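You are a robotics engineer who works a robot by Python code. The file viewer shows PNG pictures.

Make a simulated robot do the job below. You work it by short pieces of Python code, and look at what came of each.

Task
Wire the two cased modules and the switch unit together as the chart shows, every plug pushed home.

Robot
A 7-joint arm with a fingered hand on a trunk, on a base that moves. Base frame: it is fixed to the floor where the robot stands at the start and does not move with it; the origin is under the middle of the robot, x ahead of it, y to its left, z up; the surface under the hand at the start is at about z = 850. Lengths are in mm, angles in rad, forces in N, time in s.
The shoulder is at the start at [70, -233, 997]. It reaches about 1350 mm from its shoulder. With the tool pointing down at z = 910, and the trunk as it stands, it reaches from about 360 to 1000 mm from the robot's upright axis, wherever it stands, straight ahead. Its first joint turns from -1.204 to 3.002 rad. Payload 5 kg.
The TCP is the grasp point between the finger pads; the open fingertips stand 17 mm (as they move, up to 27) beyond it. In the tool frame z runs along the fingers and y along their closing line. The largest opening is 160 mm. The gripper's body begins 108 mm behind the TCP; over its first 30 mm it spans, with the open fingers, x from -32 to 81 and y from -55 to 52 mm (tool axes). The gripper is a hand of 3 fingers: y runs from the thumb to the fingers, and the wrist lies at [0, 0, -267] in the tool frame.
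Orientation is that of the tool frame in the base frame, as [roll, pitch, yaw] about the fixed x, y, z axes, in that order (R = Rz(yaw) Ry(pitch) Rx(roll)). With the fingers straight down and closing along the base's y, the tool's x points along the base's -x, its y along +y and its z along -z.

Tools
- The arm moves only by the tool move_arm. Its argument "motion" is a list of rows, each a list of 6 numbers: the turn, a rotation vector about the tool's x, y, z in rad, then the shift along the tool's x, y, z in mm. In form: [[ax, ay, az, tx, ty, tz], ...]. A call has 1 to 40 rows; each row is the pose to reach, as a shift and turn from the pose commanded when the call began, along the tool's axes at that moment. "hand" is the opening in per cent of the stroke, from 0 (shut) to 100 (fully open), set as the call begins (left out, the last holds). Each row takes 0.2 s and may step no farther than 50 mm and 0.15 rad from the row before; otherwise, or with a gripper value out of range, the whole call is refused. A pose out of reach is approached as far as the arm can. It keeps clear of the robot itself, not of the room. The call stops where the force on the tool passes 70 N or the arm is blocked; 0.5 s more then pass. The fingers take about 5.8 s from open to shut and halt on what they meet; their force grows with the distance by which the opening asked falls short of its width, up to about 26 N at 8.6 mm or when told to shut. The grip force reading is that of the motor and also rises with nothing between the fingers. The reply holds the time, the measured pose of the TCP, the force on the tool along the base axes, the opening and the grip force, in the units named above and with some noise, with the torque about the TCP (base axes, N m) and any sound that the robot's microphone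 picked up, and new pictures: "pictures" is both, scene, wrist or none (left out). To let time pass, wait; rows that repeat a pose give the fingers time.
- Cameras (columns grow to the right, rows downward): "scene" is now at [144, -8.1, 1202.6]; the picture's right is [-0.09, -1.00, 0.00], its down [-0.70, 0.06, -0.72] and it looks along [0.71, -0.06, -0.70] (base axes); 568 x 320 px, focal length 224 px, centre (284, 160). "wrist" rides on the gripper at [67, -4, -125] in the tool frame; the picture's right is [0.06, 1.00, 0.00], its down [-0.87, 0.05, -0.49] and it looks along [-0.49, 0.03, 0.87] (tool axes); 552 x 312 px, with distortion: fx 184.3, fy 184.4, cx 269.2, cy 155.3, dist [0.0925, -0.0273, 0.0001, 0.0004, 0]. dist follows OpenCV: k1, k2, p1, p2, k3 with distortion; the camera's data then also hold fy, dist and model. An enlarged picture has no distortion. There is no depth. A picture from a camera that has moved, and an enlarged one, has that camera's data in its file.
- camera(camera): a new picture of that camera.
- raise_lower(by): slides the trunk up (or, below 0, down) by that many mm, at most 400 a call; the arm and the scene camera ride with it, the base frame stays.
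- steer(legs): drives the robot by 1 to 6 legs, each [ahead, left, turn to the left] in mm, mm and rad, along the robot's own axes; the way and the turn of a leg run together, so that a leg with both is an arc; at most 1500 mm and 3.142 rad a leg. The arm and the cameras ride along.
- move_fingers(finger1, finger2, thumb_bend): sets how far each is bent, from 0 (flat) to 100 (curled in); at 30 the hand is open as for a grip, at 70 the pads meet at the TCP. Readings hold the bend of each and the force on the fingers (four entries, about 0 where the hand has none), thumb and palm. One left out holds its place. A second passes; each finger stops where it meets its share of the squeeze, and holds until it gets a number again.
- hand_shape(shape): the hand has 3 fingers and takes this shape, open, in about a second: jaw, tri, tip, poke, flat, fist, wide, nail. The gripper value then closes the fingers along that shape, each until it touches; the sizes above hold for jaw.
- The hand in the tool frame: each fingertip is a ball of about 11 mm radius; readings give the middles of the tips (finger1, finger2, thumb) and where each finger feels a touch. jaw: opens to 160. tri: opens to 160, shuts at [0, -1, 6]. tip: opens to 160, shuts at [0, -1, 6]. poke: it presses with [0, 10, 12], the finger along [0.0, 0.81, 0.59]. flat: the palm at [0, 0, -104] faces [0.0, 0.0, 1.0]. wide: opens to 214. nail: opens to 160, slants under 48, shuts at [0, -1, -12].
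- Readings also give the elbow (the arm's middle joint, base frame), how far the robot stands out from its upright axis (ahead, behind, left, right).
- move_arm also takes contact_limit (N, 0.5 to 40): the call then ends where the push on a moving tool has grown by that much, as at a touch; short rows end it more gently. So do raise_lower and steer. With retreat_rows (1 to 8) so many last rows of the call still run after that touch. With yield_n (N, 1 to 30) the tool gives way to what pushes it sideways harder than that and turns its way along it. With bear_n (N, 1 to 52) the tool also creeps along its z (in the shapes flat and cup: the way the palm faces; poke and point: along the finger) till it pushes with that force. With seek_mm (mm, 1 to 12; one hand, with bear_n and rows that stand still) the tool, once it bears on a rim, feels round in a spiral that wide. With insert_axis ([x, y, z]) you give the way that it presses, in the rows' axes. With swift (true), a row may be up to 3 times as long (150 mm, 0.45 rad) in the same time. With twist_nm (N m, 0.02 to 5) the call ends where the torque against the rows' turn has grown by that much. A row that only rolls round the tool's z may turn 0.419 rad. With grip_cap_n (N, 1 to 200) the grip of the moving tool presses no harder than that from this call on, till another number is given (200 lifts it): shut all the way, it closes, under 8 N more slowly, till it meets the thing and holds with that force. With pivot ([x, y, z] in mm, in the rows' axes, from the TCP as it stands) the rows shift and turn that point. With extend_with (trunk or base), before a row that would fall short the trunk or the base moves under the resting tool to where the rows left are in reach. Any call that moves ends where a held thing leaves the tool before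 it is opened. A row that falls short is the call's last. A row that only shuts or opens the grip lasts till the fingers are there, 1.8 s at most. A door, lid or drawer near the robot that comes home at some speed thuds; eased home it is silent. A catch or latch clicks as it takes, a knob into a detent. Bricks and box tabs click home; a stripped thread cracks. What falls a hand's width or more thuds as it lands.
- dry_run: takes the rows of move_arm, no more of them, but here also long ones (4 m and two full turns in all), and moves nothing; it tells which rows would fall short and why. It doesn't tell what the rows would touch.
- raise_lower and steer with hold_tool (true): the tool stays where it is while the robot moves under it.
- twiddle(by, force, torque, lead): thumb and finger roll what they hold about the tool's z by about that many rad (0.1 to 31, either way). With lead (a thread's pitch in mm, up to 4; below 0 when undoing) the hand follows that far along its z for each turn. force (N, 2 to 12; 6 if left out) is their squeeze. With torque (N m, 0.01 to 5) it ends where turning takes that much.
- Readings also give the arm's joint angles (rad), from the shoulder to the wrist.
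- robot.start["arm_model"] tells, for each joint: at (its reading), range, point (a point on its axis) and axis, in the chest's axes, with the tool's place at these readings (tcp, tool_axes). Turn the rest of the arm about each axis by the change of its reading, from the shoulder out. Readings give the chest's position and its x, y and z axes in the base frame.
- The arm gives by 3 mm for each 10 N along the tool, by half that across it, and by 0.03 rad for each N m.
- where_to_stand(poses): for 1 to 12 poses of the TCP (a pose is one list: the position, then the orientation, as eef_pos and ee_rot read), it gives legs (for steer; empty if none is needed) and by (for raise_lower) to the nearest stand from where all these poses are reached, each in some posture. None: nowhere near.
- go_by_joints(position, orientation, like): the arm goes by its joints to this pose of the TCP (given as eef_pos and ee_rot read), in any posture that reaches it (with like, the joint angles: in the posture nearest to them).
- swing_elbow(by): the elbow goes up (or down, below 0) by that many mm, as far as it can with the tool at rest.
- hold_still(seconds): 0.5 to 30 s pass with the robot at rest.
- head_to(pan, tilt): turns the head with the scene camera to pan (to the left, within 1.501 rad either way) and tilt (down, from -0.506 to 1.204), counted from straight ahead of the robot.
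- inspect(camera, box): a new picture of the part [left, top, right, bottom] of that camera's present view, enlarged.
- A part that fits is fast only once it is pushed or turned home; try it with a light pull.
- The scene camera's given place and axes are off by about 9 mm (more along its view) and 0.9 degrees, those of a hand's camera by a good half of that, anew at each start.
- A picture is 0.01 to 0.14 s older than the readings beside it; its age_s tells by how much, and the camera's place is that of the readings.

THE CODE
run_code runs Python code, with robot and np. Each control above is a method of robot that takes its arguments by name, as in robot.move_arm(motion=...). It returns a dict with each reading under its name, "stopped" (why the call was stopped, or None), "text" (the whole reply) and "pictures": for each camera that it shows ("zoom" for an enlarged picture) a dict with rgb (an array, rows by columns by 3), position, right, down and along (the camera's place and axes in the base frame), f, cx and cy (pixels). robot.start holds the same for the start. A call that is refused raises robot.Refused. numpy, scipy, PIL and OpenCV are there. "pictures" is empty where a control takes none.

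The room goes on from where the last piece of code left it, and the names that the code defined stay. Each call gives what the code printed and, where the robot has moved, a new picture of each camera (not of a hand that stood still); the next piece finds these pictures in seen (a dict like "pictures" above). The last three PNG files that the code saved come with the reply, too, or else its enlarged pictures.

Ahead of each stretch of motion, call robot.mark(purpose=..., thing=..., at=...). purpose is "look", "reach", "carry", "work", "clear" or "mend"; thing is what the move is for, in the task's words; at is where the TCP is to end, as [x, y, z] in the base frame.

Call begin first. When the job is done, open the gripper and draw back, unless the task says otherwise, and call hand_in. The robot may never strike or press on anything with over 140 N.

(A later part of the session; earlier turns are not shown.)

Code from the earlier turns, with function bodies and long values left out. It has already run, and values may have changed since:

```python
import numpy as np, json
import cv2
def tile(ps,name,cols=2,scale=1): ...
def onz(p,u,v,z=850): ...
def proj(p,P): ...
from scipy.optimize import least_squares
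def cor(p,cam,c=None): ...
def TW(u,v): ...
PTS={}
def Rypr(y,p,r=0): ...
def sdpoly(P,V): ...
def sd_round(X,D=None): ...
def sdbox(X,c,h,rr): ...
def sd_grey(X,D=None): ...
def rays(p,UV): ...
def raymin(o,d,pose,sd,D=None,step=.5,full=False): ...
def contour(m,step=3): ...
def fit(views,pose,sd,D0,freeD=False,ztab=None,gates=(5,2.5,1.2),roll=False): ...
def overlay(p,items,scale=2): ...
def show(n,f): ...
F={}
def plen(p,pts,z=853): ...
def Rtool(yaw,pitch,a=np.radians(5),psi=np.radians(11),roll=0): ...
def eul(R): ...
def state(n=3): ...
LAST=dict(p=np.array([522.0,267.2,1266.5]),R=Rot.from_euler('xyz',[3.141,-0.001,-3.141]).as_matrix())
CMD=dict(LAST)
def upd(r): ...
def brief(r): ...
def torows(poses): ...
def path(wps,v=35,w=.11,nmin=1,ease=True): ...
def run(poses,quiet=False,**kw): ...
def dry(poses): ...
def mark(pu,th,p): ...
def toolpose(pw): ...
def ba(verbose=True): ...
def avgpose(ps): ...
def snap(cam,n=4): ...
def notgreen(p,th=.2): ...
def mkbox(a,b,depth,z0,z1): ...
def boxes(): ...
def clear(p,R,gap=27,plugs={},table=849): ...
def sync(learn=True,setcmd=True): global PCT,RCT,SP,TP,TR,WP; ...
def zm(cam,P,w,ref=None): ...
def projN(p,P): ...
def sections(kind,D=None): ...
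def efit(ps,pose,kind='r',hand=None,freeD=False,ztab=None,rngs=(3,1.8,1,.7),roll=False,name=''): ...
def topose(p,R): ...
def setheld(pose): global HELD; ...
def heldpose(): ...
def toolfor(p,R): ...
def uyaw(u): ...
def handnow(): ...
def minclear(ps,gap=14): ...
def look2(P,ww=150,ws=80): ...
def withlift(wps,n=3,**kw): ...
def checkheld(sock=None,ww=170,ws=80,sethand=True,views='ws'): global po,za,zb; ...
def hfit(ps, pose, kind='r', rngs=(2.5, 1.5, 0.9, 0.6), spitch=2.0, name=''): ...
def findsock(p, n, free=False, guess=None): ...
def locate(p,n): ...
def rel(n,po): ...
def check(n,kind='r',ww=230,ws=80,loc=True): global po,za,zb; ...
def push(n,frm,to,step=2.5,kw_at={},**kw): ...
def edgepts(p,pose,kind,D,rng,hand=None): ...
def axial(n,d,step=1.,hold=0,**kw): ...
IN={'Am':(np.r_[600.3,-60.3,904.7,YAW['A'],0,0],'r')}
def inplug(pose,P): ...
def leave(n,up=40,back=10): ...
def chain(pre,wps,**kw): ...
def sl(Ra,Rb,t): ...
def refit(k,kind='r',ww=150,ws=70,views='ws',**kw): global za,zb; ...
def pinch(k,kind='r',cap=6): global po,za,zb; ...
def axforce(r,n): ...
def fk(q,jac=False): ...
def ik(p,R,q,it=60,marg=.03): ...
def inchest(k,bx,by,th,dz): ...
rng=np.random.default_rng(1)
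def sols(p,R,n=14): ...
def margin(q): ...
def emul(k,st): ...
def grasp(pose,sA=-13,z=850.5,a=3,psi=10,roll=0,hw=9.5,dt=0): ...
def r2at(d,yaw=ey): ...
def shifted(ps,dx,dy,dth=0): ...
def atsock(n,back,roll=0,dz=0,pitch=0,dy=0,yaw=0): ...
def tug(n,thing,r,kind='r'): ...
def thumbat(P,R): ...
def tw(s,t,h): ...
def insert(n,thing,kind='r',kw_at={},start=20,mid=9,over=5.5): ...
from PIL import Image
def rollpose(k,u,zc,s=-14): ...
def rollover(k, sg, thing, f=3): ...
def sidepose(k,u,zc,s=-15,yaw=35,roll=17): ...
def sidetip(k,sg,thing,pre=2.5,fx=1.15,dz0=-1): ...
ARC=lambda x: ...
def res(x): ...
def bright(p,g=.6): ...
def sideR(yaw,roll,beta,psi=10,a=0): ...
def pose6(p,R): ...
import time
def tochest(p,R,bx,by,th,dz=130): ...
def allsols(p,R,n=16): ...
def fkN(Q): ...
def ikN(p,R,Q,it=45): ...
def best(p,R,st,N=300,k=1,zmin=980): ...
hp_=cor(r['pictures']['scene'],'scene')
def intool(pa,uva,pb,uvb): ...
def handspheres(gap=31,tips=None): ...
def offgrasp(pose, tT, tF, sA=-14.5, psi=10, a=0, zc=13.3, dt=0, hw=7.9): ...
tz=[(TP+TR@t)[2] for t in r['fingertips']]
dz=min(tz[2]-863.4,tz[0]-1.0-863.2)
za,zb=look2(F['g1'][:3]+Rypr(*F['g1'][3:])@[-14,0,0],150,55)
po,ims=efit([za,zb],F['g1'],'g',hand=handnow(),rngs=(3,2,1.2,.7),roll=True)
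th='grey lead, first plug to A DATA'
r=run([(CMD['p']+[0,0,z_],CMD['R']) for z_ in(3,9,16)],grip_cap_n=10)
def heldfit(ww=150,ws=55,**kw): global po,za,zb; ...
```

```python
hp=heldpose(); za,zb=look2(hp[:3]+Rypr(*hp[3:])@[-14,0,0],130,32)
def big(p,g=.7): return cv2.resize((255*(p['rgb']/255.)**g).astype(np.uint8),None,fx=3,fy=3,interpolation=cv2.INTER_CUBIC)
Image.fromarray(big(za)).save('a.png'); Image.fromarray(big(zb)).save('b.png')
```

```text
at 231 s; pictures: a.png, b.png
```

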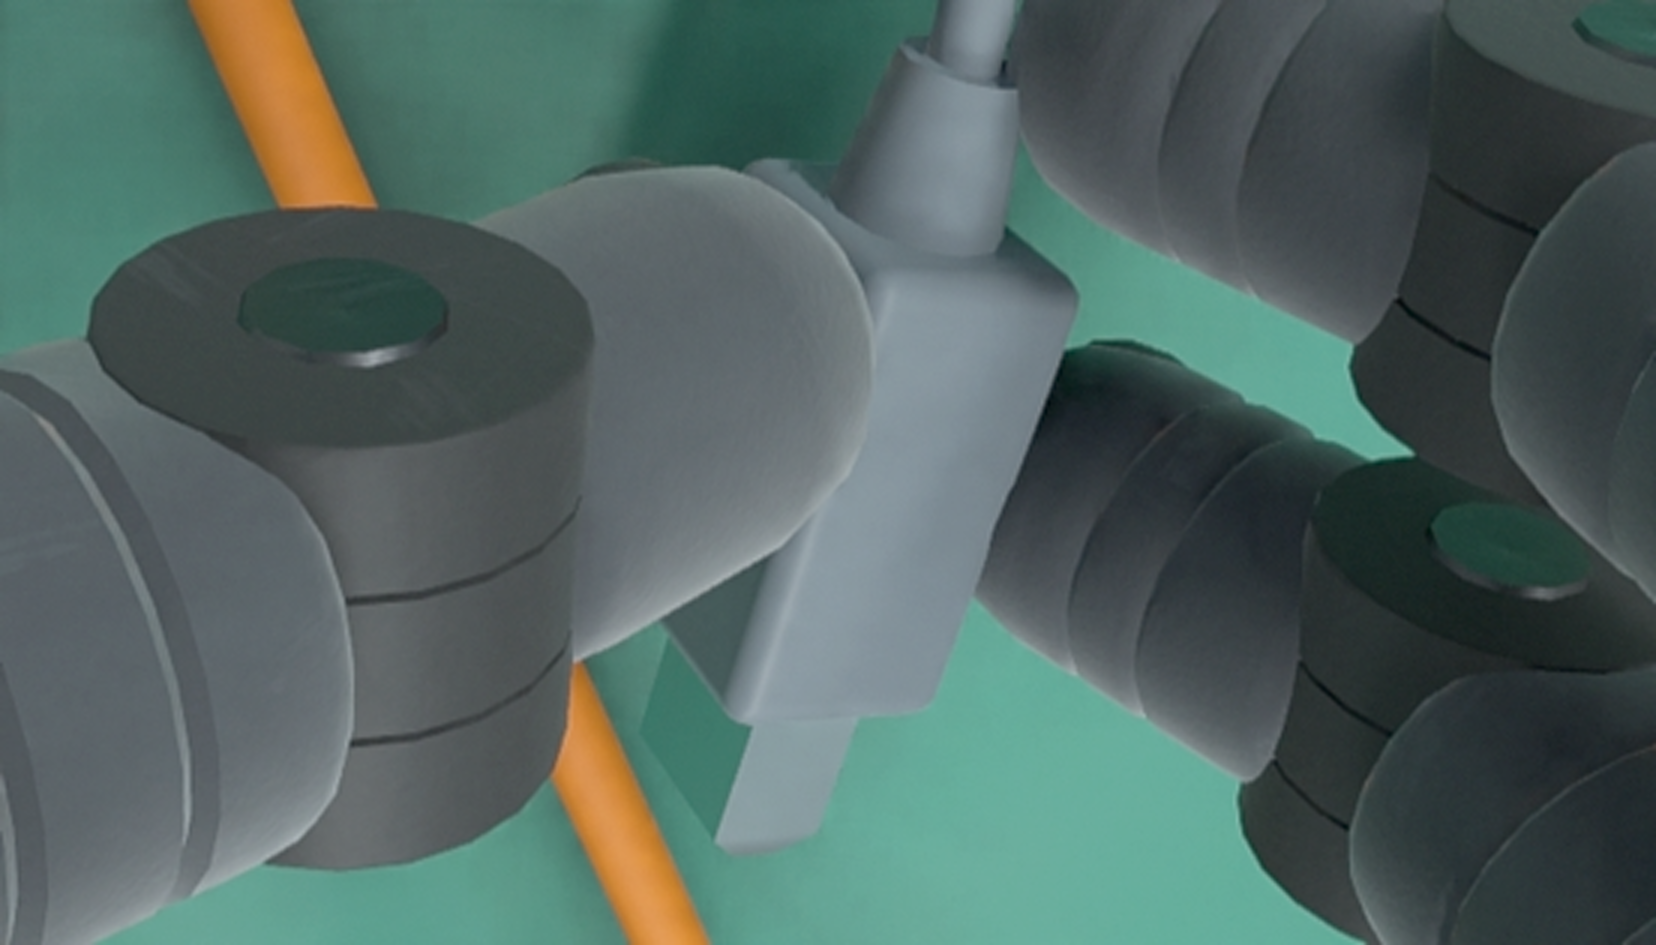

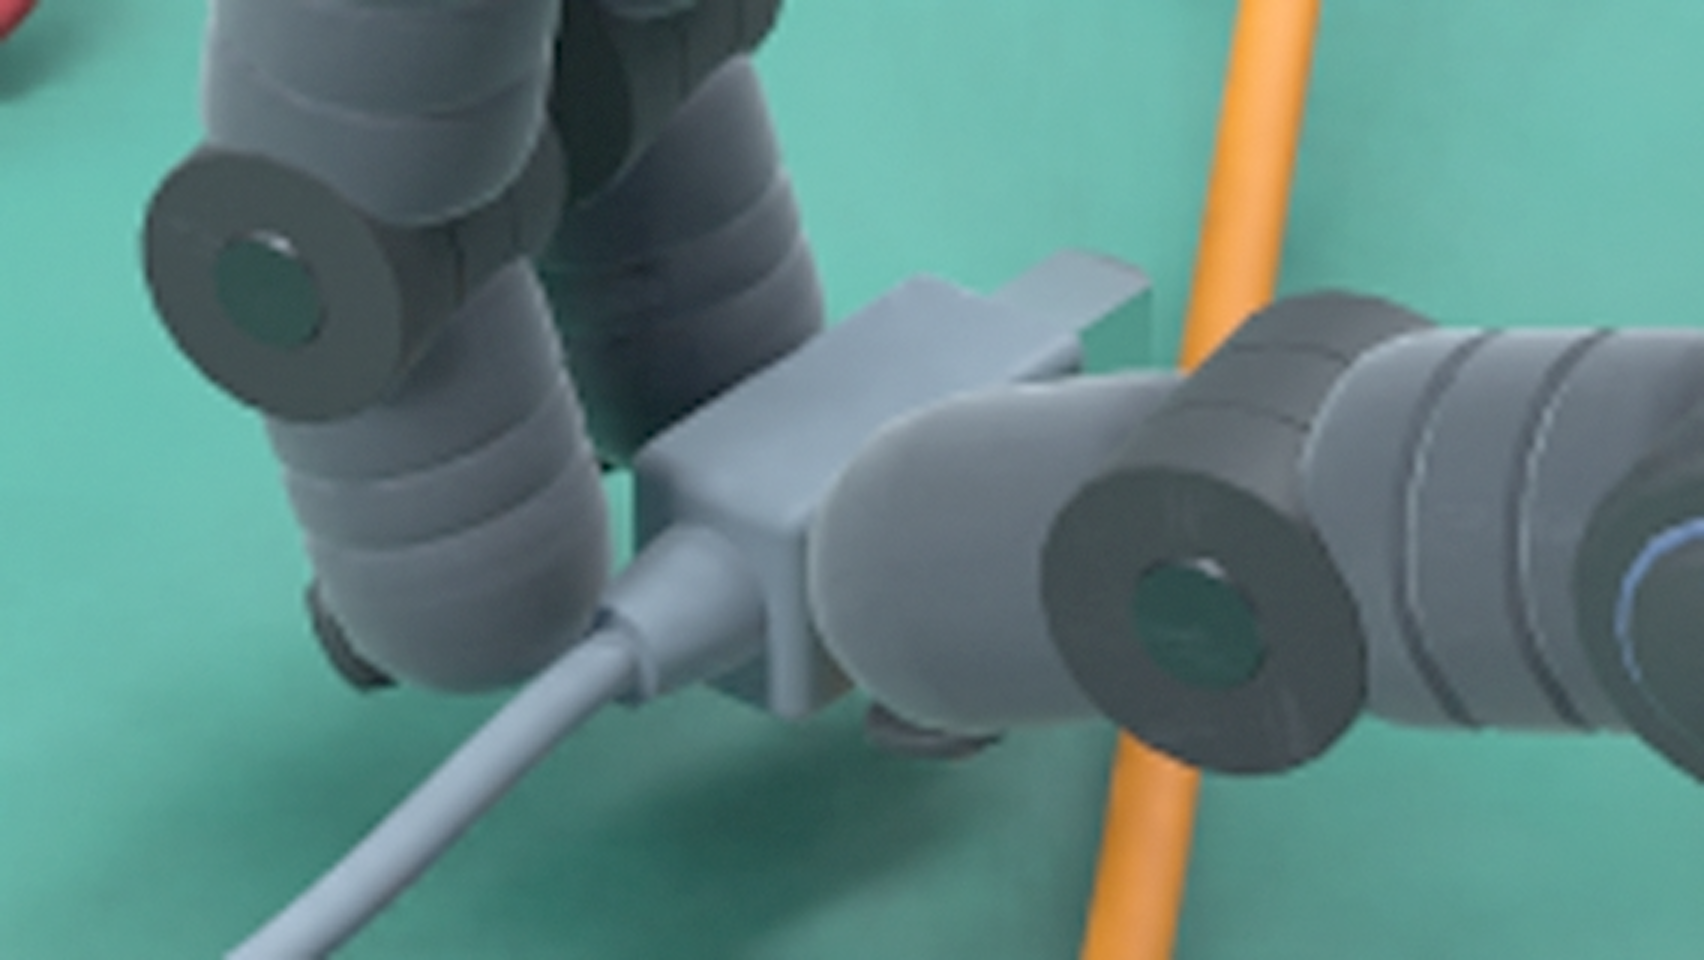

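```python
CP=dict(rtl=(-31,7.4,7.9),rtr=(-31,-7.4,7.9),rbr=(-31,-7.4,-7.9),rbl=(-31,7.4,-7.9),ftr=(-.5,-7.4,7.9),ftl=(-.5,7.4,7.9),fbr=(-.5,-7.4,-7.9),fbl=(-.5,7.4,-7.9),btr=(11,-4.1,6.2),btl=(11,4.1,6.2),bbr=(11,-4.1,-6.2),bbl=(11,4.1,-6.2),rel=(-41.5,0,0))
def pfit(wa,sb,x0,sc=3,offw=.15):
    def res(x):
        R_=Rypr(*x[3:6]); o=[np.array(proj(za,x[:3]+R_@np.array(CP[k])))*sc+(sc-1)/2-uv for k,uv in wa.items()]
        o+=[np.array(proj(zb,x[:3]+x[6:]+R_@np.array(CP[k])))*sc+(sc-1)/2-uv for k,uv in sb.items()]
        return np.concatenate(o+[x[6:]*offw*10])
    s=least_squares(res,np.r_[x0,0,0,0],x_scale=[1,1,1,.03,.03,.03,1,1,1]); print(s.x[:3],np.degrees(s.x[3:6]),'scene off',s.x[6:],'res',s.fun.round(0)); return s.x[:6]
WA=dict(rtl=(1078,295),rtr=(882,277),rbr=(755,162),ftr=(735,718),ftl=(930,708),btr=(715,840),btl=(818,830),bbr=(638,730),rel=(961,63))
SB=dict(rtl=(636,458),rtr=(788,533),rbr=(792,720),ftl=(920,276),ftr=(1078,340),btl=(1062,251),btr=(1150,286),rel=(622,655))
pfit(WA,{},hp); pfit({},SB,hp); po=pfit(WA,SB,hp); setheld(po); ZA0=za
def contacts(po):
    for t in LAST['r']['fingertips']: print(Rypr(*po[3:]).T@(TP+TR@t-po[:3]))
contacts(po); tile([overlay(za,[(po,'g')]),overlay(zb,[(po,'g')])],'a.png',1)
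```

```text
[ 299.24 -251.    875.16] [-89.72   2.7   -9.43] scene off [0. 0. 0.] res [ 3. -6. -3.  1. -4.  3. -2. -3. -4. -2.  2.  1.  3.  3. -1. -1.  6.  4.  0.  0.  0.]
[ 306.59 -264.81  864.78] [-90.13   2.96  -9.69] scene off [-0.  0.  0.] res [-1.  3.  4. -1.  4. -4.  1.  3.  1.  7. -1. -4. -1. -2. -7. -2. -0.  0.  0.]
[ 299.05 -250.75  875.42] [-89.45   2.04  -9.65] scene off [ 0.21 -3.23 -1.06] res [ 4. -5. -3.  4. -4.  3. -2. -2. -4. -3.  1.  1.  3.  2. -2. -3.  6.  3. -5.  2.  6. -2.  4.  1. -1.  2.  4.  5. -1. -5.  1. -4. -9.  1.  0. -5. -2.]
in hand [-27.03  14.97   7.12] [-0.98 -0.18 -0.07]
[-44.65  10.55   6.56]
[-15.24  15.93   7.18]
[-23.99 -18.36   6.05]
at 231 s; pictures: a.png
```

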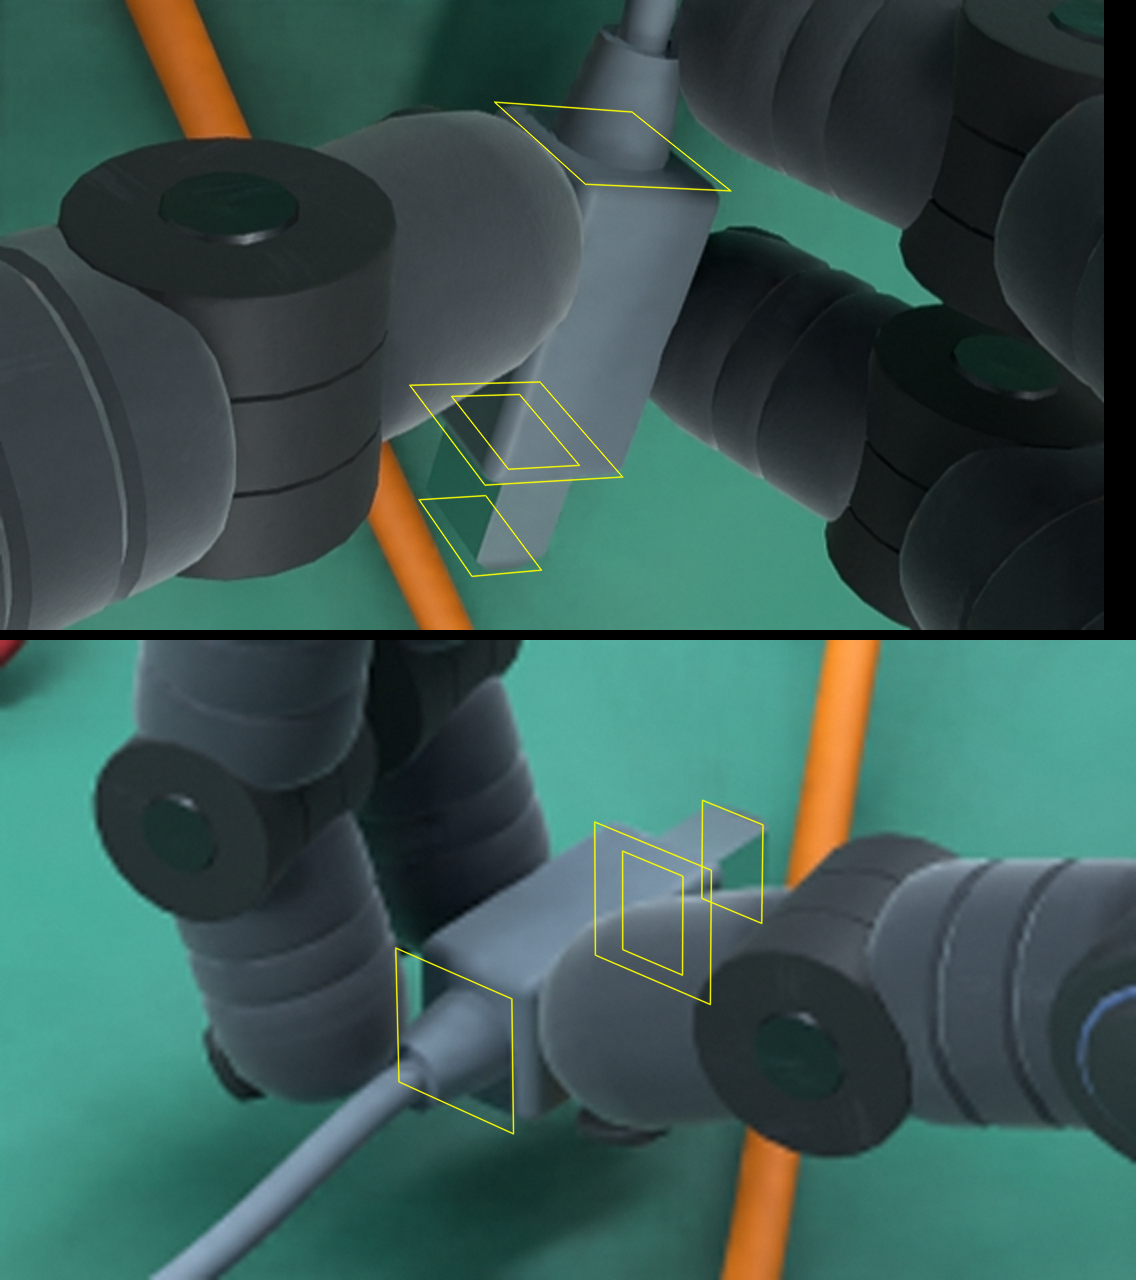

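```python
TIPS=LAST['r']['fingertips']
pA,RA=atsock('Ad',0,roll=-90); print(pA,RA[:,2],clear(pA,RA,plugs=IN,table=850))
for st in[(-120,750,-1.0),(-120,800,-.9),(-120,800,-1.05),(-110,850,-.8),(-110,850,-1.0),(-110,900,-.7),(-110,900,-.9),(-80,900,-1.05),(-80,950,-.95)]:
    best(pA,RA,st,zmin=1020)
pB,RB=atsock('Ad',60,roll=-90)
for st in[(-110,850,-1.0),(-110,900,-.9),(-80,950,-.95)]:
    best(pB,RB,st,zmin=1020); best(*atsock('Ad',70,roll=-10,dz=40),st,zmin=1020); best(*atsock('Ad',70,roll=-50,dz=40),st,zmin=1020)
```

```text
[599.88  81.04 924.78] [-0.21 -0.9  -0.39] {'A': (-2.0, 2), 'Ap': [56.3, 56.9, 55.7], 'table': [23.1, 17.7, 60.5]}
(-120, 750, -1.0) [ 1.37 -0.26 -1.6   1.01  0.58 -2.1  -2.14] -0.09 elbow [ 156.  227. 1023.] j5 [572. 309. 983.]
(-120, 800, -0.9) [ 1.38 -0.11 -1.58  1.05  0.6  -2.08 -2.16] -0.07 elbow [ 155.  237. 1022.] j5 [572. 311. 982.]
(-120, 800, -1.05) [ 1.37 -0.34 -1.63  0.84  0.79 -1.99 -2.36] 0.01 elbow [ 158.  299. 1024.] j5 [580. 323. 970.]
(-110, 850, -0.8) [ 1.38  0.07 -1.55  1.12  0.59 -2.07 -2.16] -0.06 elbow [ 154.  242. 1021.] j5 [572. 312. 982.]
(-110, 850, -1.0) [ 1.37 -0.24 -1.6   0.86  0.8  -1.96 -2.38] 0.05 elbow [ 158.  318. 1020.] j5 [581. 327. 968.]
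(-110, 900, -0.7) [ 1.38  0.22 -1.56  1.13  0.69 -2.05 -2.25] -0.04 elbow [ 155.  261. 1025.] j5 [575. 315. 976.]
(-110, 900, -0.9) [ 1.38 -0.11 -1.59  0.84  0.92 -1.94 -2.5 ] 0.07 elbow [ 165.  339. 1020.] j5 [587. 330. 961.]
(-80, 900, -1.05) [ 1.33 -0.33 -0.98  0.67 -1.19 -1.88 -0.75] 0.07 elbow [ 189.  387. 1025.] j5 [ 596.  279. 1087.]
(-80, 950, -0.95) [ 1.37 -0.2  -0.99  0.64 -1.26 -1.82 -0.68] 0.19 elbow [ 198.  406. 1038.] j5 [ 602.  282. 1094.]
(-110, 850, -1.0) [ 1.38 -0.08 -1.59  1.16  0.6  -2.07 -2.17] -0.06 elbow [  95.  252. 1021.] j5 [513. 321. 982.]
(-110, 850, -1.0) [ 1.61 -0.25 -2.63 -0.01  0.99  1.99  1.84] -0.06 elbow [ 155.  298. 1115.] j5 [ 451.   -4. 1167.]
(-110, 850, -1.0) [ 2.01 -0.33 -2.36  0.81 -1.38  0.49  0.  ] 0.07 elbow [ 165.  372. 1328.] j5 [ 573.  275. 1251.]
(-110, 900, -0.9) [ 1.39  0.06 -1.6   1.17  0.7  -2.05 -2.25] -0.04 elbow [  97.  271. 1026.] j5 [516. 325. 976.]
(-110, 900, -0.9) [ 1.55 -0.23 -0.25  0.16  0.92 -2.09  3.1 ] -0.1 elbow [ 196.  361. 1156.] j5 [ 534.  103. 1180.]
(-110, 900, -0.9) [ 1.99 -0.19 -2.41  0.81 -1.37  0.47 -0.03] 0.1 elbow [ 170.  386. 1327.] j5 [ 574.  274. 1252.]
(-80, 950, -0.95) [ 1.38  0.05 -1.59  1.12  0.79 -1.98 -2.36] 0.03 elbow [  98.  315. 1022.] j5 [520. 333. 970.]
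(-80, 950, -0.95) [ 1.59 -0.22 -0.02  0.12  0.5  -1.93 -2.83] 0.08 elbow [ 187.  385. 1176.] j5 [ 503.  101. 1195.]
(-80, 950, -0.95) [ 1.99 -0.23 -2.51  0.75 -1.29  0.55 -0.07] 0.06 elbow [ 186.  433. 1319.] j5 [ 576.  278. 1245.]
at 231 s; pictures: none, as the robot has not moved
```

```python
def fam(p,R,st,N=60):
    seeds=np.array([2.0,0,-2.3,1.1,-1.3,0.,0.5])+rng.normal(size=(N,7))*[.35,.35,.45,.3,.2,.5,.5]
    Q,m,pt=ikN(*tochest(p,R,*st),seeds,it=18); ok=(Q[:,4]<0)&(abs(Q[:,5])<1.35)&(Q[:,2]<-1.2)&(Q[:,3]>0)
    if not ok.any(): return -9,None,None
    i=np.argmax(ok); return m[i],Q[i],pt[i]@Rypr(st[2],0).T+[st[0],st[1],996.5+st[3]]
t0=time.time(); out=[]
for by in(500,600,700,800,900):
    for bx in(-160,-60):
        for thh in(-.3,-.5,-.7,-.9):
            for dz in(130,280,430):
                st=(bx,by,thh,dz); m,q,w=fam(pA,RA,st); out.append((m,st,q,w))
for by in(500,600,700,800,900):
    for m,st,q,w in sorted([o for o in out if o[1][1]==by],key=lambda o:-o[0])[:4]: print(st,round(m,2),q,w[3].round(0))
print(time.time()-t0)
```

```text
(-60, 500, -0.5, 280) -0.12 [ 1.9  -0.5  -2.69  1.42 -1.59  0.34  1.02] [ 436.  289. 1403.]
(-60, 500, -0.5, 130) -0.12 [ 2.19 -0.53 -2.67  1.54 -1.52  0.49  0.92] [ 386.  329. 1379.]
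(-60, 500, -0.3, 280) -0.13 [ 1.91 -0.28 -2.7   1.57 -1.6   0.32  1.13] [ 479.  268. 1422.]
(-60, 500, -0.3, 130) -0.14 [ 2.18 -0.31 -2.71  1.69 -1.54  0.45  1.02] [ 425.  301. 1402.]
(-60, 600, -0.5, 130) -0.1 [ 2.13 -0.35 -2.66  1.54 -1.56  0.31  0.87] [ 390.  326. 1377.]
(-60, 600, -0.7, 130) -0.13 [ 2.11 -0.53 -2.58  1.37 -1.59  0.28  0.76] [ 358.  335. 1346.]
(-60, 600, -0.5, 280) -0.13 [ 1.87 -0.34 -2.68  1.42 -1.6   0.18  0.97] [ 433.  297. 1401.]
(-60, 600, -0.3, 130) -0.14 [ 2.13 -0.12 -2.7   1.69 -1.6   0.27  0.97] [ 426.  294. 1397.]
(-160, 700, -0.7, 430) -0.06 [ 1.21 -0.46 -1.61  0.07 -1.41 -1.31 -0.05] [ 272.  401. 1255.]
(-60, 700, -0.7, 130) -0.08 [ 2.07 -0.41 -2.63  1.34 -1.54  0.18  0.7 ] [ 350.  367. 1342.]
(-60, 700, -0.7, 280) -0.1 [ 1.81 -0.42 -2.67  1.21 -1.57  0.05  0.78] [ 380.  344. 1368.]
(-60, 700, -0.5, 130) -0.12 [ 2.09 -0.2  -2.68  1.5  -1.56  0.16  0.8 ] [ 381.  341. 1369.]
(-160, 800, -0.5, 430) -0.06 [ 1.38 -0.19 -2.62  0.5  -1.53 -0.22  0.41] [ 314.  418. 1292.]
(-60, 800, -0.7, 130) -0.07 [ 2.   -0.28 -2.63  1.24 -1.53  0.04  0.59] [ 335.  391. 1323.]
(-160, 800, -0.3, 430) -0.08 [ 1.49  0.07 -2.63  0.84 -1.55 -0.19  0.63] [ 362.  372. 1352.]
(-60, 800, -0.7, 280) -0.08 [ 1.77 -0.29 -2.64  1.11 -1.55 -0.09  0.66] [ 360.  372. 1350.]
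(-160, 900, -0.5, 430) 0.14 [ 1.25  0.03 -1.59  0.33 -1.32 -1.25 -0.15] [ 267.  426. 1252.]
(-60, 900, -0.9, 430) 0.14 [ 1.22 -0.26 -1.61  0.41 -1.22 -1.35 -0.28] [ 253.  423. 1246.]
(-160, 900, -0.7, 430) 0.09 [ 1.23 -0.24 -1.54  0.13 -0.79 -1.3  -0.71] [ 238.  483. 1248.]
(-160, 900, -0.7, 280) 0.08 [ 1.42 -0.3  -1.93  0.12 -1.39 -0.89 -0.2 ] [ 267.  498. 1184.]
2.1473987102508545
at 231 s; pictures: none, as the robot has not moved
```

```python
TGS=[atsock('Ad',90,roll=-25,dz=50,dy=70),atsock('Ad',70,roll=-60,dz=30,dy=30),atsock('Ad',40,roll=-90),atsock('Ad',-8,roll=-90)]
t0=time.time(); out=[]
for by in(880,940,1000,1060):
    for bx in(-140,-80,-20,20):
        for thh in(-.55,-.703,-.85,-1.0):
            for dz in(130,280,430):
                st=(bx,by,thh,dz); rs=[fam(*t,st,30) for t in TGS]; out.append((min(x[0] for x in rs[1:]),st,rs))
for by in(880,940,1000,1060):
    for m,st,rs in sorted([o for o in out if o[1][1]==by],key=lambda o:-o[0])[:5]: print(st,[round(x[0],2) for x in rs],rs[2][1],rs[2][2][3].round(0))
print(time.time()-t0)
```

```text
(-140, 880, -0.703, 430) [np.float64(0.31), np.float64(0.17), np.float64(0.01), np.float64(0.01)] [ 1.34 -0.29 -2.54  0.38 -1.45 -0.38  0.26] [ 268.  468. 1275.]
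(20, 880, -0.85, 130) [np.float64(0.26), np.float64(0.14), np.float64(-0.02), np.float64(-0.02)] [ 2.06 -0.23 -2.57  1.43 -1.49 -0.1   0.64] [ 325.  403. 1357.]
(20, 880, -1.0, 130) [np.float64(0.27), np.float64(0.18), np.float64(-0.03), np.float64(-0.02)] [ 2.03 -0.36 -2.49  1.3  -1.49 -0.12  0.55] [ 304.  417. 1332.]
(-20, 880, -1.0, 430) [np.float64(0.33), np.float64(0.18), np.float64(-0.03), np.float64(-0.03)] [ 1.43 -0.43 -2.49  0.72 -1.49 -0.48  0.42] [ 299.  420. 1326.]
(-20, 880, -0.85, 130) [np.float64(0.25), np.float64(0.13), np.float64(-0.02), np.float64(-0.03)] [ 2.02 -0.28 -2.58  1.3  -1.48 -0.08  0.57] [ 305.  418. 1334.]
(-140, 940, -0.703, 430) [np.float64(0.28), np.float64(0.18), np.float64(0.19), np.float64(0.07)] [ 1.28 -0.19 -1.94  0.23 -1.28 -0.95 -0.14] [ 247.  492. 1257.]
(20, 940, -1.0, 430) [np.float64(0.32), np.float64(0.22), np.float64(0.03), np.float64(0.1)] [ 1.47 -0.34 -2.51  0.8  -1.43 -0.49  0.42] [ 313.  434. 1343.]
(-140, 940, -0.85, 280) [np.float64(0.14), np.float64(0.14), np.float64(0.04), np.float64(0.03)] [ 1.44 -0.34 -2.    0.28 -1.42 -0.84 -0.12] [ 231.  494. 1197.]
(20, 940, -1.0, 130) [np.float64(0.19), np.float64(0.18), np.float64(0.03), np.float64(0.02)] [ 2.   -0.33 -2.53  1.21 -1.44 -0.15  0.45] [ 294.  453. 1317.]
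(-20, 940, -0.85, 430) [np.float64(0.33), np.float64(0.2), np.float64(0.02), np.float64(0.06)] [ 1.47 -0.23 -2.53  0.8  -1.44 -0.44  0.45] [ 314.  429. 1345.]
(20, 1000, -1.0, 430) [np.float64(0.3), np.float64(0.24), np.float64(0.1), np.float64(0.13)] [ 1.39 -0.25 -2.29  0.64 -1.37 -0.72  0.17] [ 283.  466. 1308.]
(-20, 1000, -0.85, 430) [np.float64(0.3), np.float64(0.23), np.float64(0.1), np.float64(0.19)] [ 1.43 -0.18 -2.46  0.66 -1.37 -0.53  0.27] [ 297.  471. 1320.]
(20, 1000, -0.85, 430) [np.float64(0.3), np.float64(0.23), np.float64(0.06), np.float64(0.1)] [ 1.49 -0.12 -2.5   0.85 -1.4  -0.51  0.41] [ 321.  442. 1353.]
(-80, 1000, -0.85, 280) [np.float64(0.17), np.float64(0.16), np.float64(0.06), np.float64(0.12)] [ 1.59 -0.25 -2.5   0.64 -1.41 -0.35  0.19] [ 265.  495. 1260.]
(-20, 1000, -0.703, 430) [np.float64(0.31), np.float64(0.21), np.float64(0.06), np.float64(0.13)] [ 1.49 -0.   -2.51  0.86 -1.41 -0.49  0.43] [ 321.  436. 1353.]
(20, 1060, -0.85, 430) [np.float64(0.27), np.float64(0.25), np.float64(0.16), np.float64(0.24)] [ 1.44 -0.07 -2.4   0.7  -1.31 -0.61  0.21] [ 301.  485. 1326.]
(-80, 1060, -0.55, 430) [np.float64(0.26), np.float64(0.24), np.float64(0.15), np.float64(0.33)] [ 1.41  0.14 -2.4   0.61 -1.32 -0.54  0.21] [ 295.  492. 1314.]
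(-20, 1060, -0.703, 430) [np.float64(0.25), np.float64(0.23), np.float64(0.14), np.float64(0.44)] [ 1.44  0.05 -2.42  0.7  -1.33 -0.57  0.25] [ 303.  480. 1328.]
(-140, 1060, -0.703, 280) [np.float64(-0.34), np.float64(0.15), np.float64(0.23), np.float64(0.11)] [ 1.43 -0.07 -1.84  0.26 -1.21 -0.95 -0.38] [ 230.  540. 1193.]
(20, 1060, -0.703, 430) [np.float64(0.3), np.float64(0.24), np.float64(0.11), np.float64(0.14)] [ 1.49  0.11 -2.44  0.88 -1.36 -0.59  0.36] [ 321.  449. 1354.]
8.692534685134888
at 231 s; pictures: none, as the robot has not moved
```

```python
print([onz(hp_,*uv,850) for uv in[(172,3),(220,50),(270,95)]])
B0=np.array(LAST['r']['robot x, y, heading'])
def emu(ps,st):
    Rz=Rypr(st[2]-B0[2],0)
    return [(np.r_[B0[:2],0]+Rz.T@(np.array(p)-[st[0],st[1],st[3]-130]),Rz.T@R) for p,R in ps]
P1=toolfor([450,-270,925],Rypr(np.radians(-15),0,np.radians(-10)))
for st in[(-20,1000,-.85,430),(-20,1060,-.703,430),(-20,1060,-.703,280),(-20,1060,-.703,130),(-80,1060,-.703,280),(-80,1060,-.703,130),(0,1060,-.9,130),(0,1060,-.9,280),(0,1120,-.85,130),(-80,950,-.95,130),(-140,940,-.703,430)]:
    t=robot.dry_run(motion=torows([P1]+emu(TGS,st)))['text']; print(st,t.split('\n')[0][:230])
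```

```text
[array([ 457.23, 1764.55,  850.  ]), array([ 367.64, 1202.23,  850.  ]), array([323.12, 853.15, 850.  ])]
(-20, 1000, -0.85, 430) every row is in reach
(-20, 1060, -0.703, 430) every row is in reach
(-20, 1060, -0.703, 280) every row is in reach
(-20, 1060, -0.703, 130) every row is in reach
(-80, 1060, -0.703, 280) every row is in reach
(-80, 1060, -0.703, 130) would fall short: row 2 (row 2: joint 3, 5 at its end (1 is at the shoulder); short by 24.0 mm and 0.017 rad; another posture of the arm reaches the last pose; with extend_with the robot looks for a place from which the rows are i
(0, 1060, -0.9, 130) would fall short: row 2 (row 2: joint 3, 5 at its end (1 is at the shoulder); short by 5.0 mm and 0.0 rad; another posture of the arm reaches the last pose; with extend_with the robot looks for a place from which the rows are in r
(0, 1060, -0.9, 280) every row is in reach
(0, 1120, -0.85, 130) would fall short: row 2, 3 (row 2: joint 3, 5 at its end (1 is at the shoulder); short by 55.0 mm and 0.07 rad; another posture of the arm reaches the last pose; with extend_with the robot looks for a place from which the rows are
(-80, 950, -0.95, 130) would fall short: row 4, 5 (row 4: the arm would meet the robot's body; short by 5.0 mm and 0.052 rad; another posture of the arm reaches the last pose; with extend_with the robot looks for a place from which the rows are in reach
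(-140, 940, -0.703, 430) every row is in reach
at 231 s; pictures: scene, wrist
```

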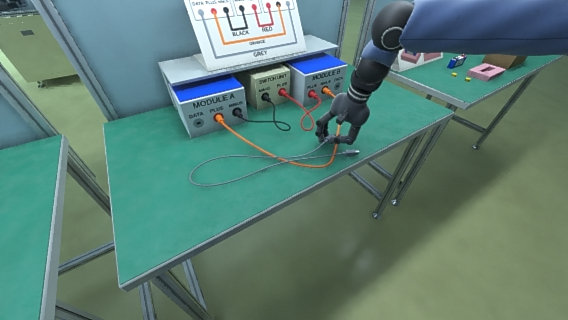

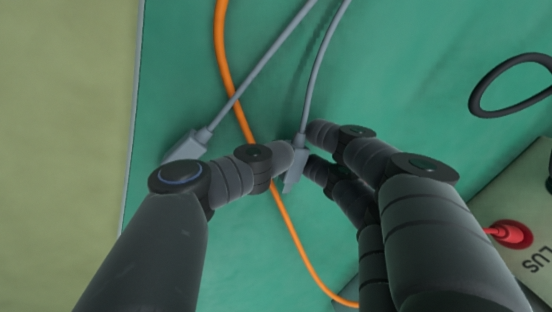

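```python
DZ=210
Pa=toolfor([470,-260,955],Rypr(np.radians(-12),0,np.radians(-40))); Pm=(Pa[0]+[68,360,0],Pa[1])
print(robot.dry_run(motion=torows(emu([Pa],(*B0,DZ))))['text'].split('\n')[0])
for st in[(-30,1060,-.703,DZ),(-50,1040,-.68,DZ),(-50,1080,-.72,DZ),(-30,1000,-.703,DZ),(-30,1020,-.8,DZ)]:
    for ro,yw in((-90,0),(-96,-3),(-100,-5)):
        ps=emu([Pa],(*B0,DZ))+emu([Pm,atsock('Ad',60,roll=-70,dz=25),atsock('Ad',25,roll=ro,yaw=yw),atsock('Ad',-8,roll=ro,yaw=yw)],st)
        print(st,ro,yw,robot.dry_run(motion=torows(ps))['text'].split('\n')[0][:150])
```

```text
every row is in reach
(-30, 1060, -0.703, 210) -90 0 every row is in reach
(-30, 1060, -0.703, 210) -96 -3 every row is in reach
(-30, 1060, -0.703, 210) -100 -5 would fall short: row 4, 5 (row 4: joint 3, 5 at its end (1 is at the shoulder); short by 10.0 mm and 0.14 rad; another posture of the arm reaches the
(-50, 1040, -0.68, 210) -90 0 every row is in reach
(-50, 1040, -0.68, 210) -96 -3 would fall short: row 4, 5 (row 4: joint 3, 5 at its end (1 is at the shoulder); short by 7.0 mm and 0.087 rad; another posture of the arm reaches the
(-50, 1040, -0.68, 210) -100 -5 would fall short: row 4, 5 (row 4: joint 3, 5 at its end (1 is at the shoulder); short by 15.0 mm and 0.192 rad; another posture of the arm reaches th
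(-50, 1080, -0.72, 210) -90 0 every row is in reach
(-50, 1080, -0.72, 210) -96 -3 every row is in reach
(-50, 1080, -0.72, 210) -100 -5 every row is in reach
(-30, 1000, -0.703, 210) -90 0 every row is in reach
(-30, 1000, -0.703, 210) -96 -3 would fall short: row 4, 5 (row 4: joint 3, 5 at its end (1 is at the shoulder); short by 14.0 mm and 0.157 rad; another posture of the arm reaches th
(-30, 1000, -0.703, 210) -100 -5 would fall short: row 4, 5 (row 4: joint 3, 5 at its end (1 is at the shoulder); short by 21.0 mm and 0.262 rad; another posture of the arm reaches th
(-30, 1020, -0.8, 210) -90 0 every row is in reach
(-30, 1020, -0.8, 210) -96 -3 would fall short: row 4, 5 (row 4: joint 3, 5 at its end (1 is at the shoulder); short by 5.0 mm and 0.07 rad; another posture of the arm reaches the 
(-30, 1020, -0.8, 210) -100 -5 would fall short: row 4, 5 (row 4: joint 3, 5 at its end (1 is at the shoulder); short by 13.0 mm and 0.175 rad; another posture of the arm reaches th
at 231 s; pictures: scene, wrist
```

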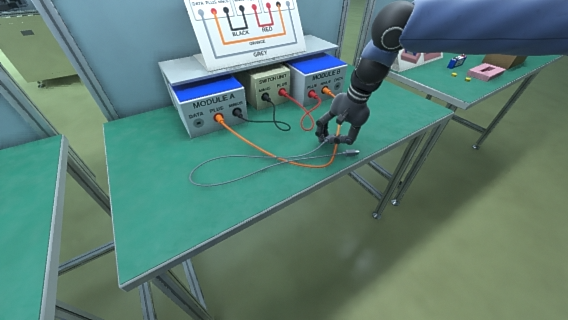

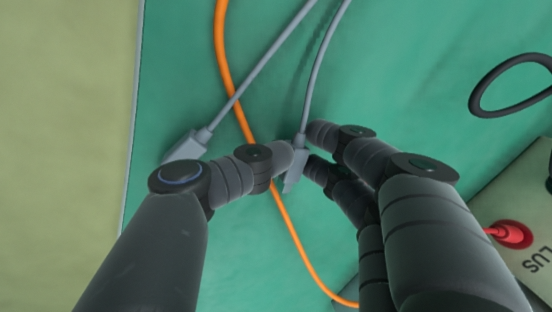

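```python
mark('carry',th,Pa[0])
r=robot.raise_lower(by=80); upd(r); brief(r); sync()
ps=path([(np.array([350,-250,Pa[0][2]-3]),sl(CMD['R'],Pa[1],.5)),Pa],v=24,w=.1); dry(ps)
r=run(ps); sync()
def showheld(ww=130,ws=40):
    global za,zb
    hp=heldpose(); za,zb=look2(hp[:3]+Rypr(*hp[3:])@[-14,0,0],ww,ws); tile([overlay(za,[(hp,'g')]),overlay(zb,[])],'a.png',1)
showheld()
```

```text
t 232.7 stop: None pos [279.0, -228.5, 958.1] F [0.0, 0.0, -0.4] T [0.0, -0.02, 0.0] gap 20.6 grip 4.4
  ff [1.6, 2.8, 0.0, 0.0, 4.5, 0.0] tips [[14.7, 35.1, 8.2], [-15.2, 34.9, 7.7], [0.0, 5.1, -3.9]] bend [58.0, 57.0, 79.0] q [1.993, 0.77, -1.911, 2.035, -1.189, 0.157, 1.941]
  > touch: [[13.0, 26.1, 8.1], [-13.8, 27.0, 3.7], [-2.6, 14.3, -0.4]]
  meas-cmd [ 1.25 -1.02 79.46] [0.03 0.25 0.13]
tool [ 277.92 -228.06  957.63] -cmd [ 0.18 -0.58 78.99] [ 0.09  0.18 -0.06]
18 rows; every row is in reach
fingertips at the last pose, as now bent (base frame): [[428.0, -239.0, 955.0], [458.0, -241.0, 951.0], [444.0, -266.0, 973.0]]
t 236.8 stop: None pos [442.3, -271.1, 970.2] F [-0.3, 0.1, 0.3] T [0.0, 0.0, 0.03] gap 20.6 grip 4.5
  ff [1.8, 2.8, 0.1, 0.1, 4.5, 0.0] tips [[14.7, 35.1, 8.2], [-15.2, 34.9, 7.7], [0.0, 5.1, -3.9]] bend [58.0, 57.0, 79.0] q [2.094, 0.14, -2.255, 1.454, -1.316, 0.396, 0.494]
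  > touch: [[13.3, 25.6, 7.6], [-13.2, 27.5, 3.7], [-2.0, 13.5, 0.1]]
  > joints allow a turn about the tool's z of: [2.443, -3.491]
  meas-cmd [-1.51 -0.17  1.05] [-0.17  0.19  0.  ]
tool [ 443.45 -270.69  970.62] -cmd [-0.36  0.24  1.47] [-0.13  0.16 -0.02]
at 237 s; pictures: scene, wrist, a.png
```

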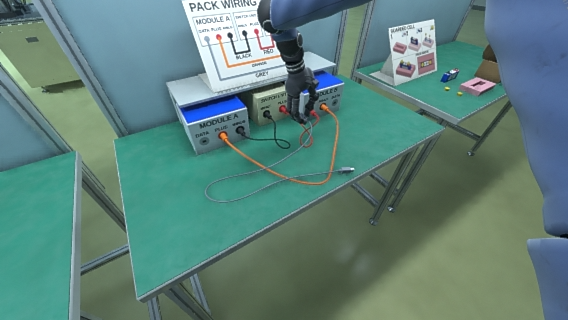

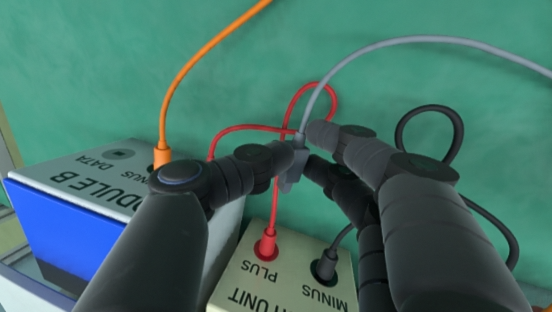

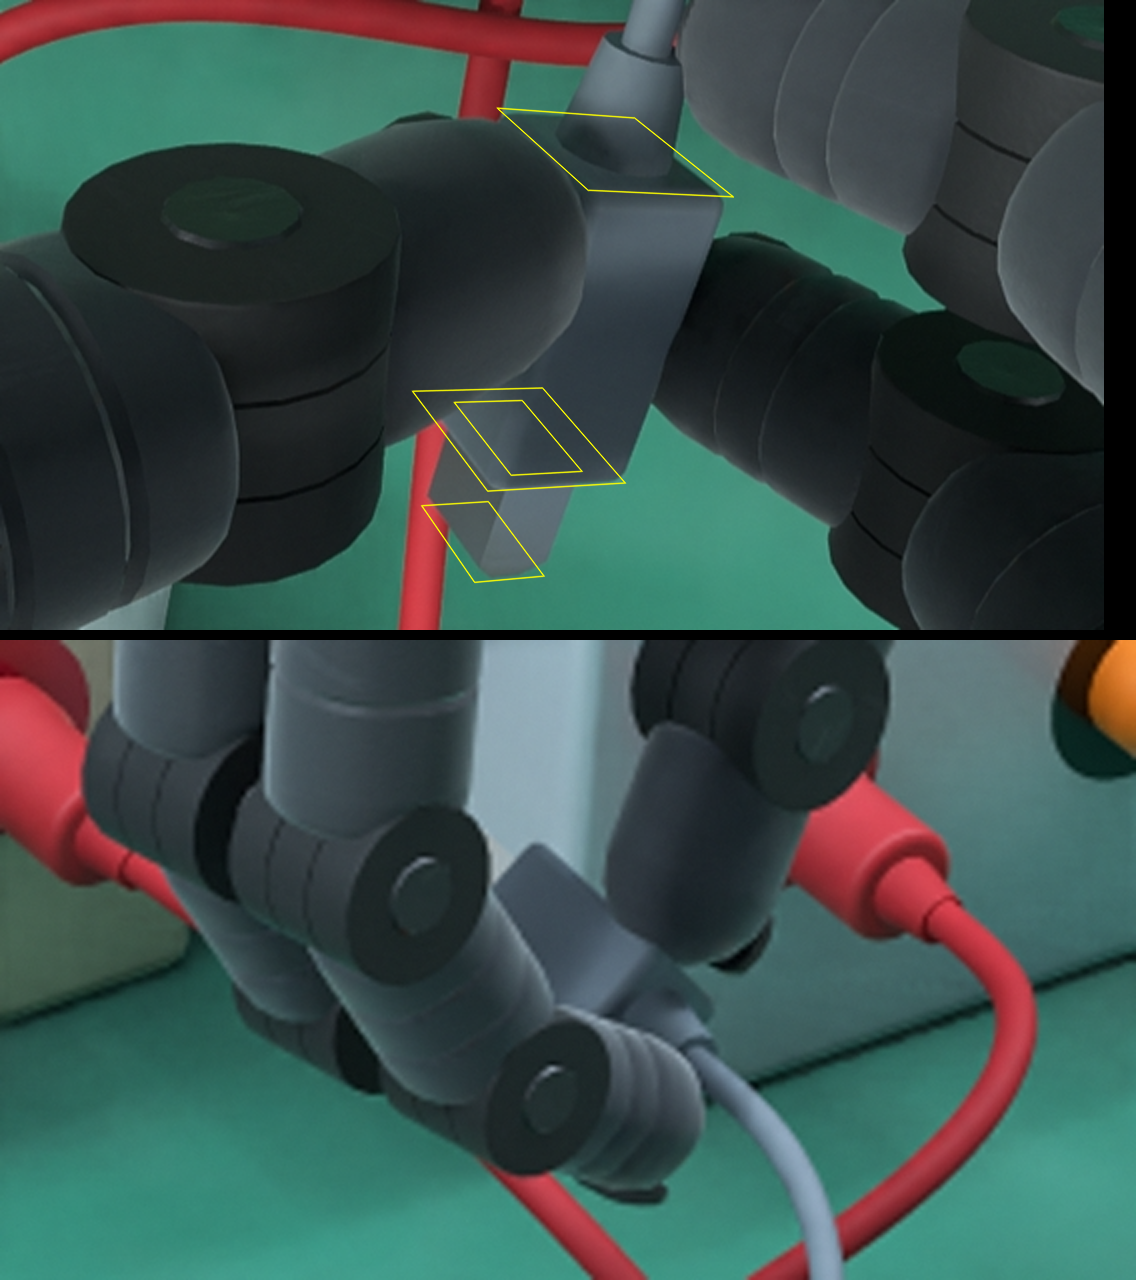

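```python
def leg(dx,dy,dth=0):
    h=LAST['r']['robot x, y, heading'][2]+dth/2; return [float(dx*np.cos(h)+dy*np.sin(h)),float(-dx*np.sin(h)+dy*np.cos(h)),float(dth)]
mark('carry',th,CMD['p']+[60,360,0])
r=robot.steer(legs=[leg(60,360)]); upd(r); brief(r); print(r['robot x, y, heading']); sync()
```

```text
t 239.5 stop: None pos [506.0, 77.6, 970.3] F [-0.5, 0.1, 0.6] T [0.01, 0.0, 0.01] gap 20.5 grip 4.4
  ff [1.4, 2.9, 0.0, 0.1, 4.4, 0.0] tips [[14.7, 35.1, 8.2], [-15.2, 34.9, 7.7], [0.0, 5.1, -3.9]] bend [58.0, 57.0, 79.0] q [2.094, 0.138, -2.255, 1.454, -1.316, 0.396, 0.494]
  > touch: [[14.1, 26.1, 8.0], [-13.8, 27.2, 4.0], [-2.9, 14.1, 0.0]]
  meas-cmd [ 62.55 348.29  -0.32] [-0.21 -0.08 -0.41]
[-90.9, 726.2, -0.712]
tool [507.35  79.51 971.  ] -cmd [ 63.9  350.19   0.38] [-0.12 -0.   -0.48]
at 239 s; pictures: scene, wrist
```

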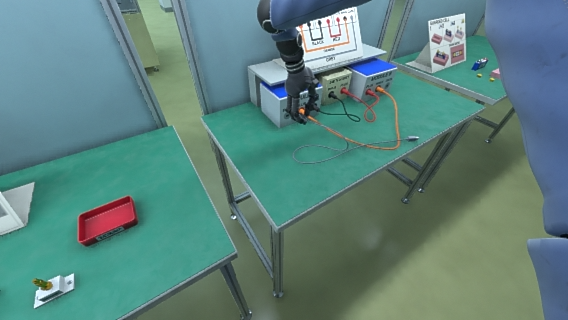

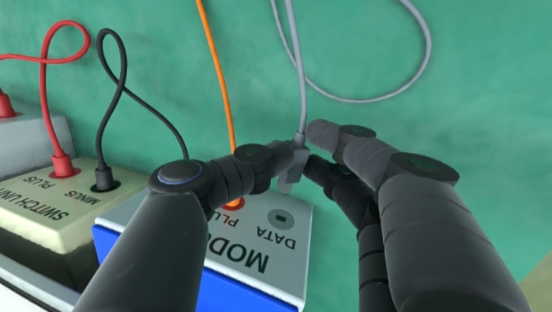

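```python
sp=cor(SP,'scene'); e1,e2=onz(sp,237,255,850),onz(sp,122,319,850); print(e1,e2,'edge x at y=1090:',e1[0]+(e2[0]-e1[0])/(e2[1]-e1[1])*(1090-e1[1]))
bx,by,_=LAST['r']['robot x, y, heading']
mark('carry',th,CMD['p'])
r=robot.steer(legs=[leg(-45-bx,1090-by)],hold_tool=True); upd(r); brief(r); print(r['robot x, y, heading'],r['elbow']); sync()
```

```text
[276.22 552.3  850.  ] [317.52 810.   850.  ] edge x at y=1090: 362.3874661055115
t 247.2 stop: None pos [519.0, 82.4, 969.2] F [0.8, 0.5, -0.1] T [0.0, 0.02, 0.0] gap 20.5 grip 4.6
  ff [1.4, 2.8, 0.1, 0.0, 4.4, 0.0] tips [[14.7, 35.1, 8.2], [-15.2, 34.9, 7.7], [0.0, 5.1, -3.9]] bend [58.0, 57.0, 79.0] q [1.883, 0.169, -2.56, 0.637, -1.286, 0.611, -0.234]
  > touch: [[14.4, 26.3, 7.3], [-13.9, 27.8, 4.3], [-2.7, 14.1, -0.4]]
  meas-cmd [11.65  2.89 -1.8 ] [ 0.02 -0.03  0.69]
[-47.7, 1085.1, -0.699] [215.1, 458.5, 1349.2]
tool [522.19  80.41 970.85] -cmd [14.84  0.9  -0.15] [ 0.1  -0.13  0.76]
at 247 s; pictures: scene, wrist
```

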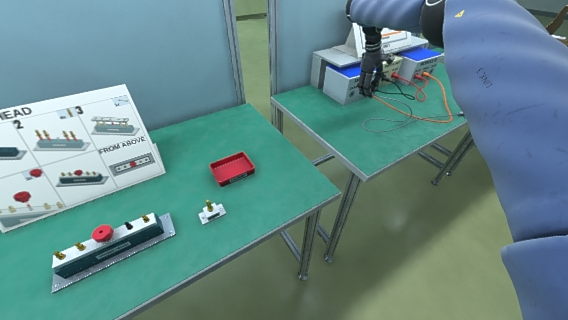

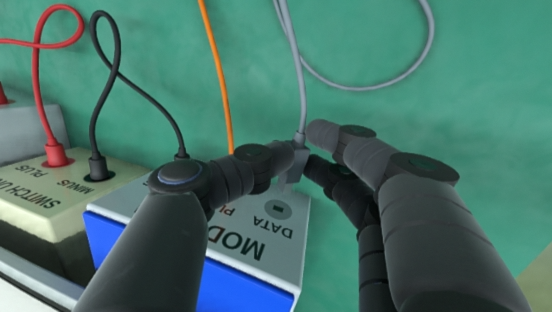

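```python
zs=zm('wrist',PTS['Ad'],110,WP); ZS1=zs
im=big(zs,.8); cv2.drawMarker(im,tuple(int(x) for x in proj(zs,PTS['Ad'])*3),(0,255,255),cv2.MARKER_CROSS,12); Image.fromarray(im).save('a.png')
```

```text
at 247 s; pictures: a.png
```

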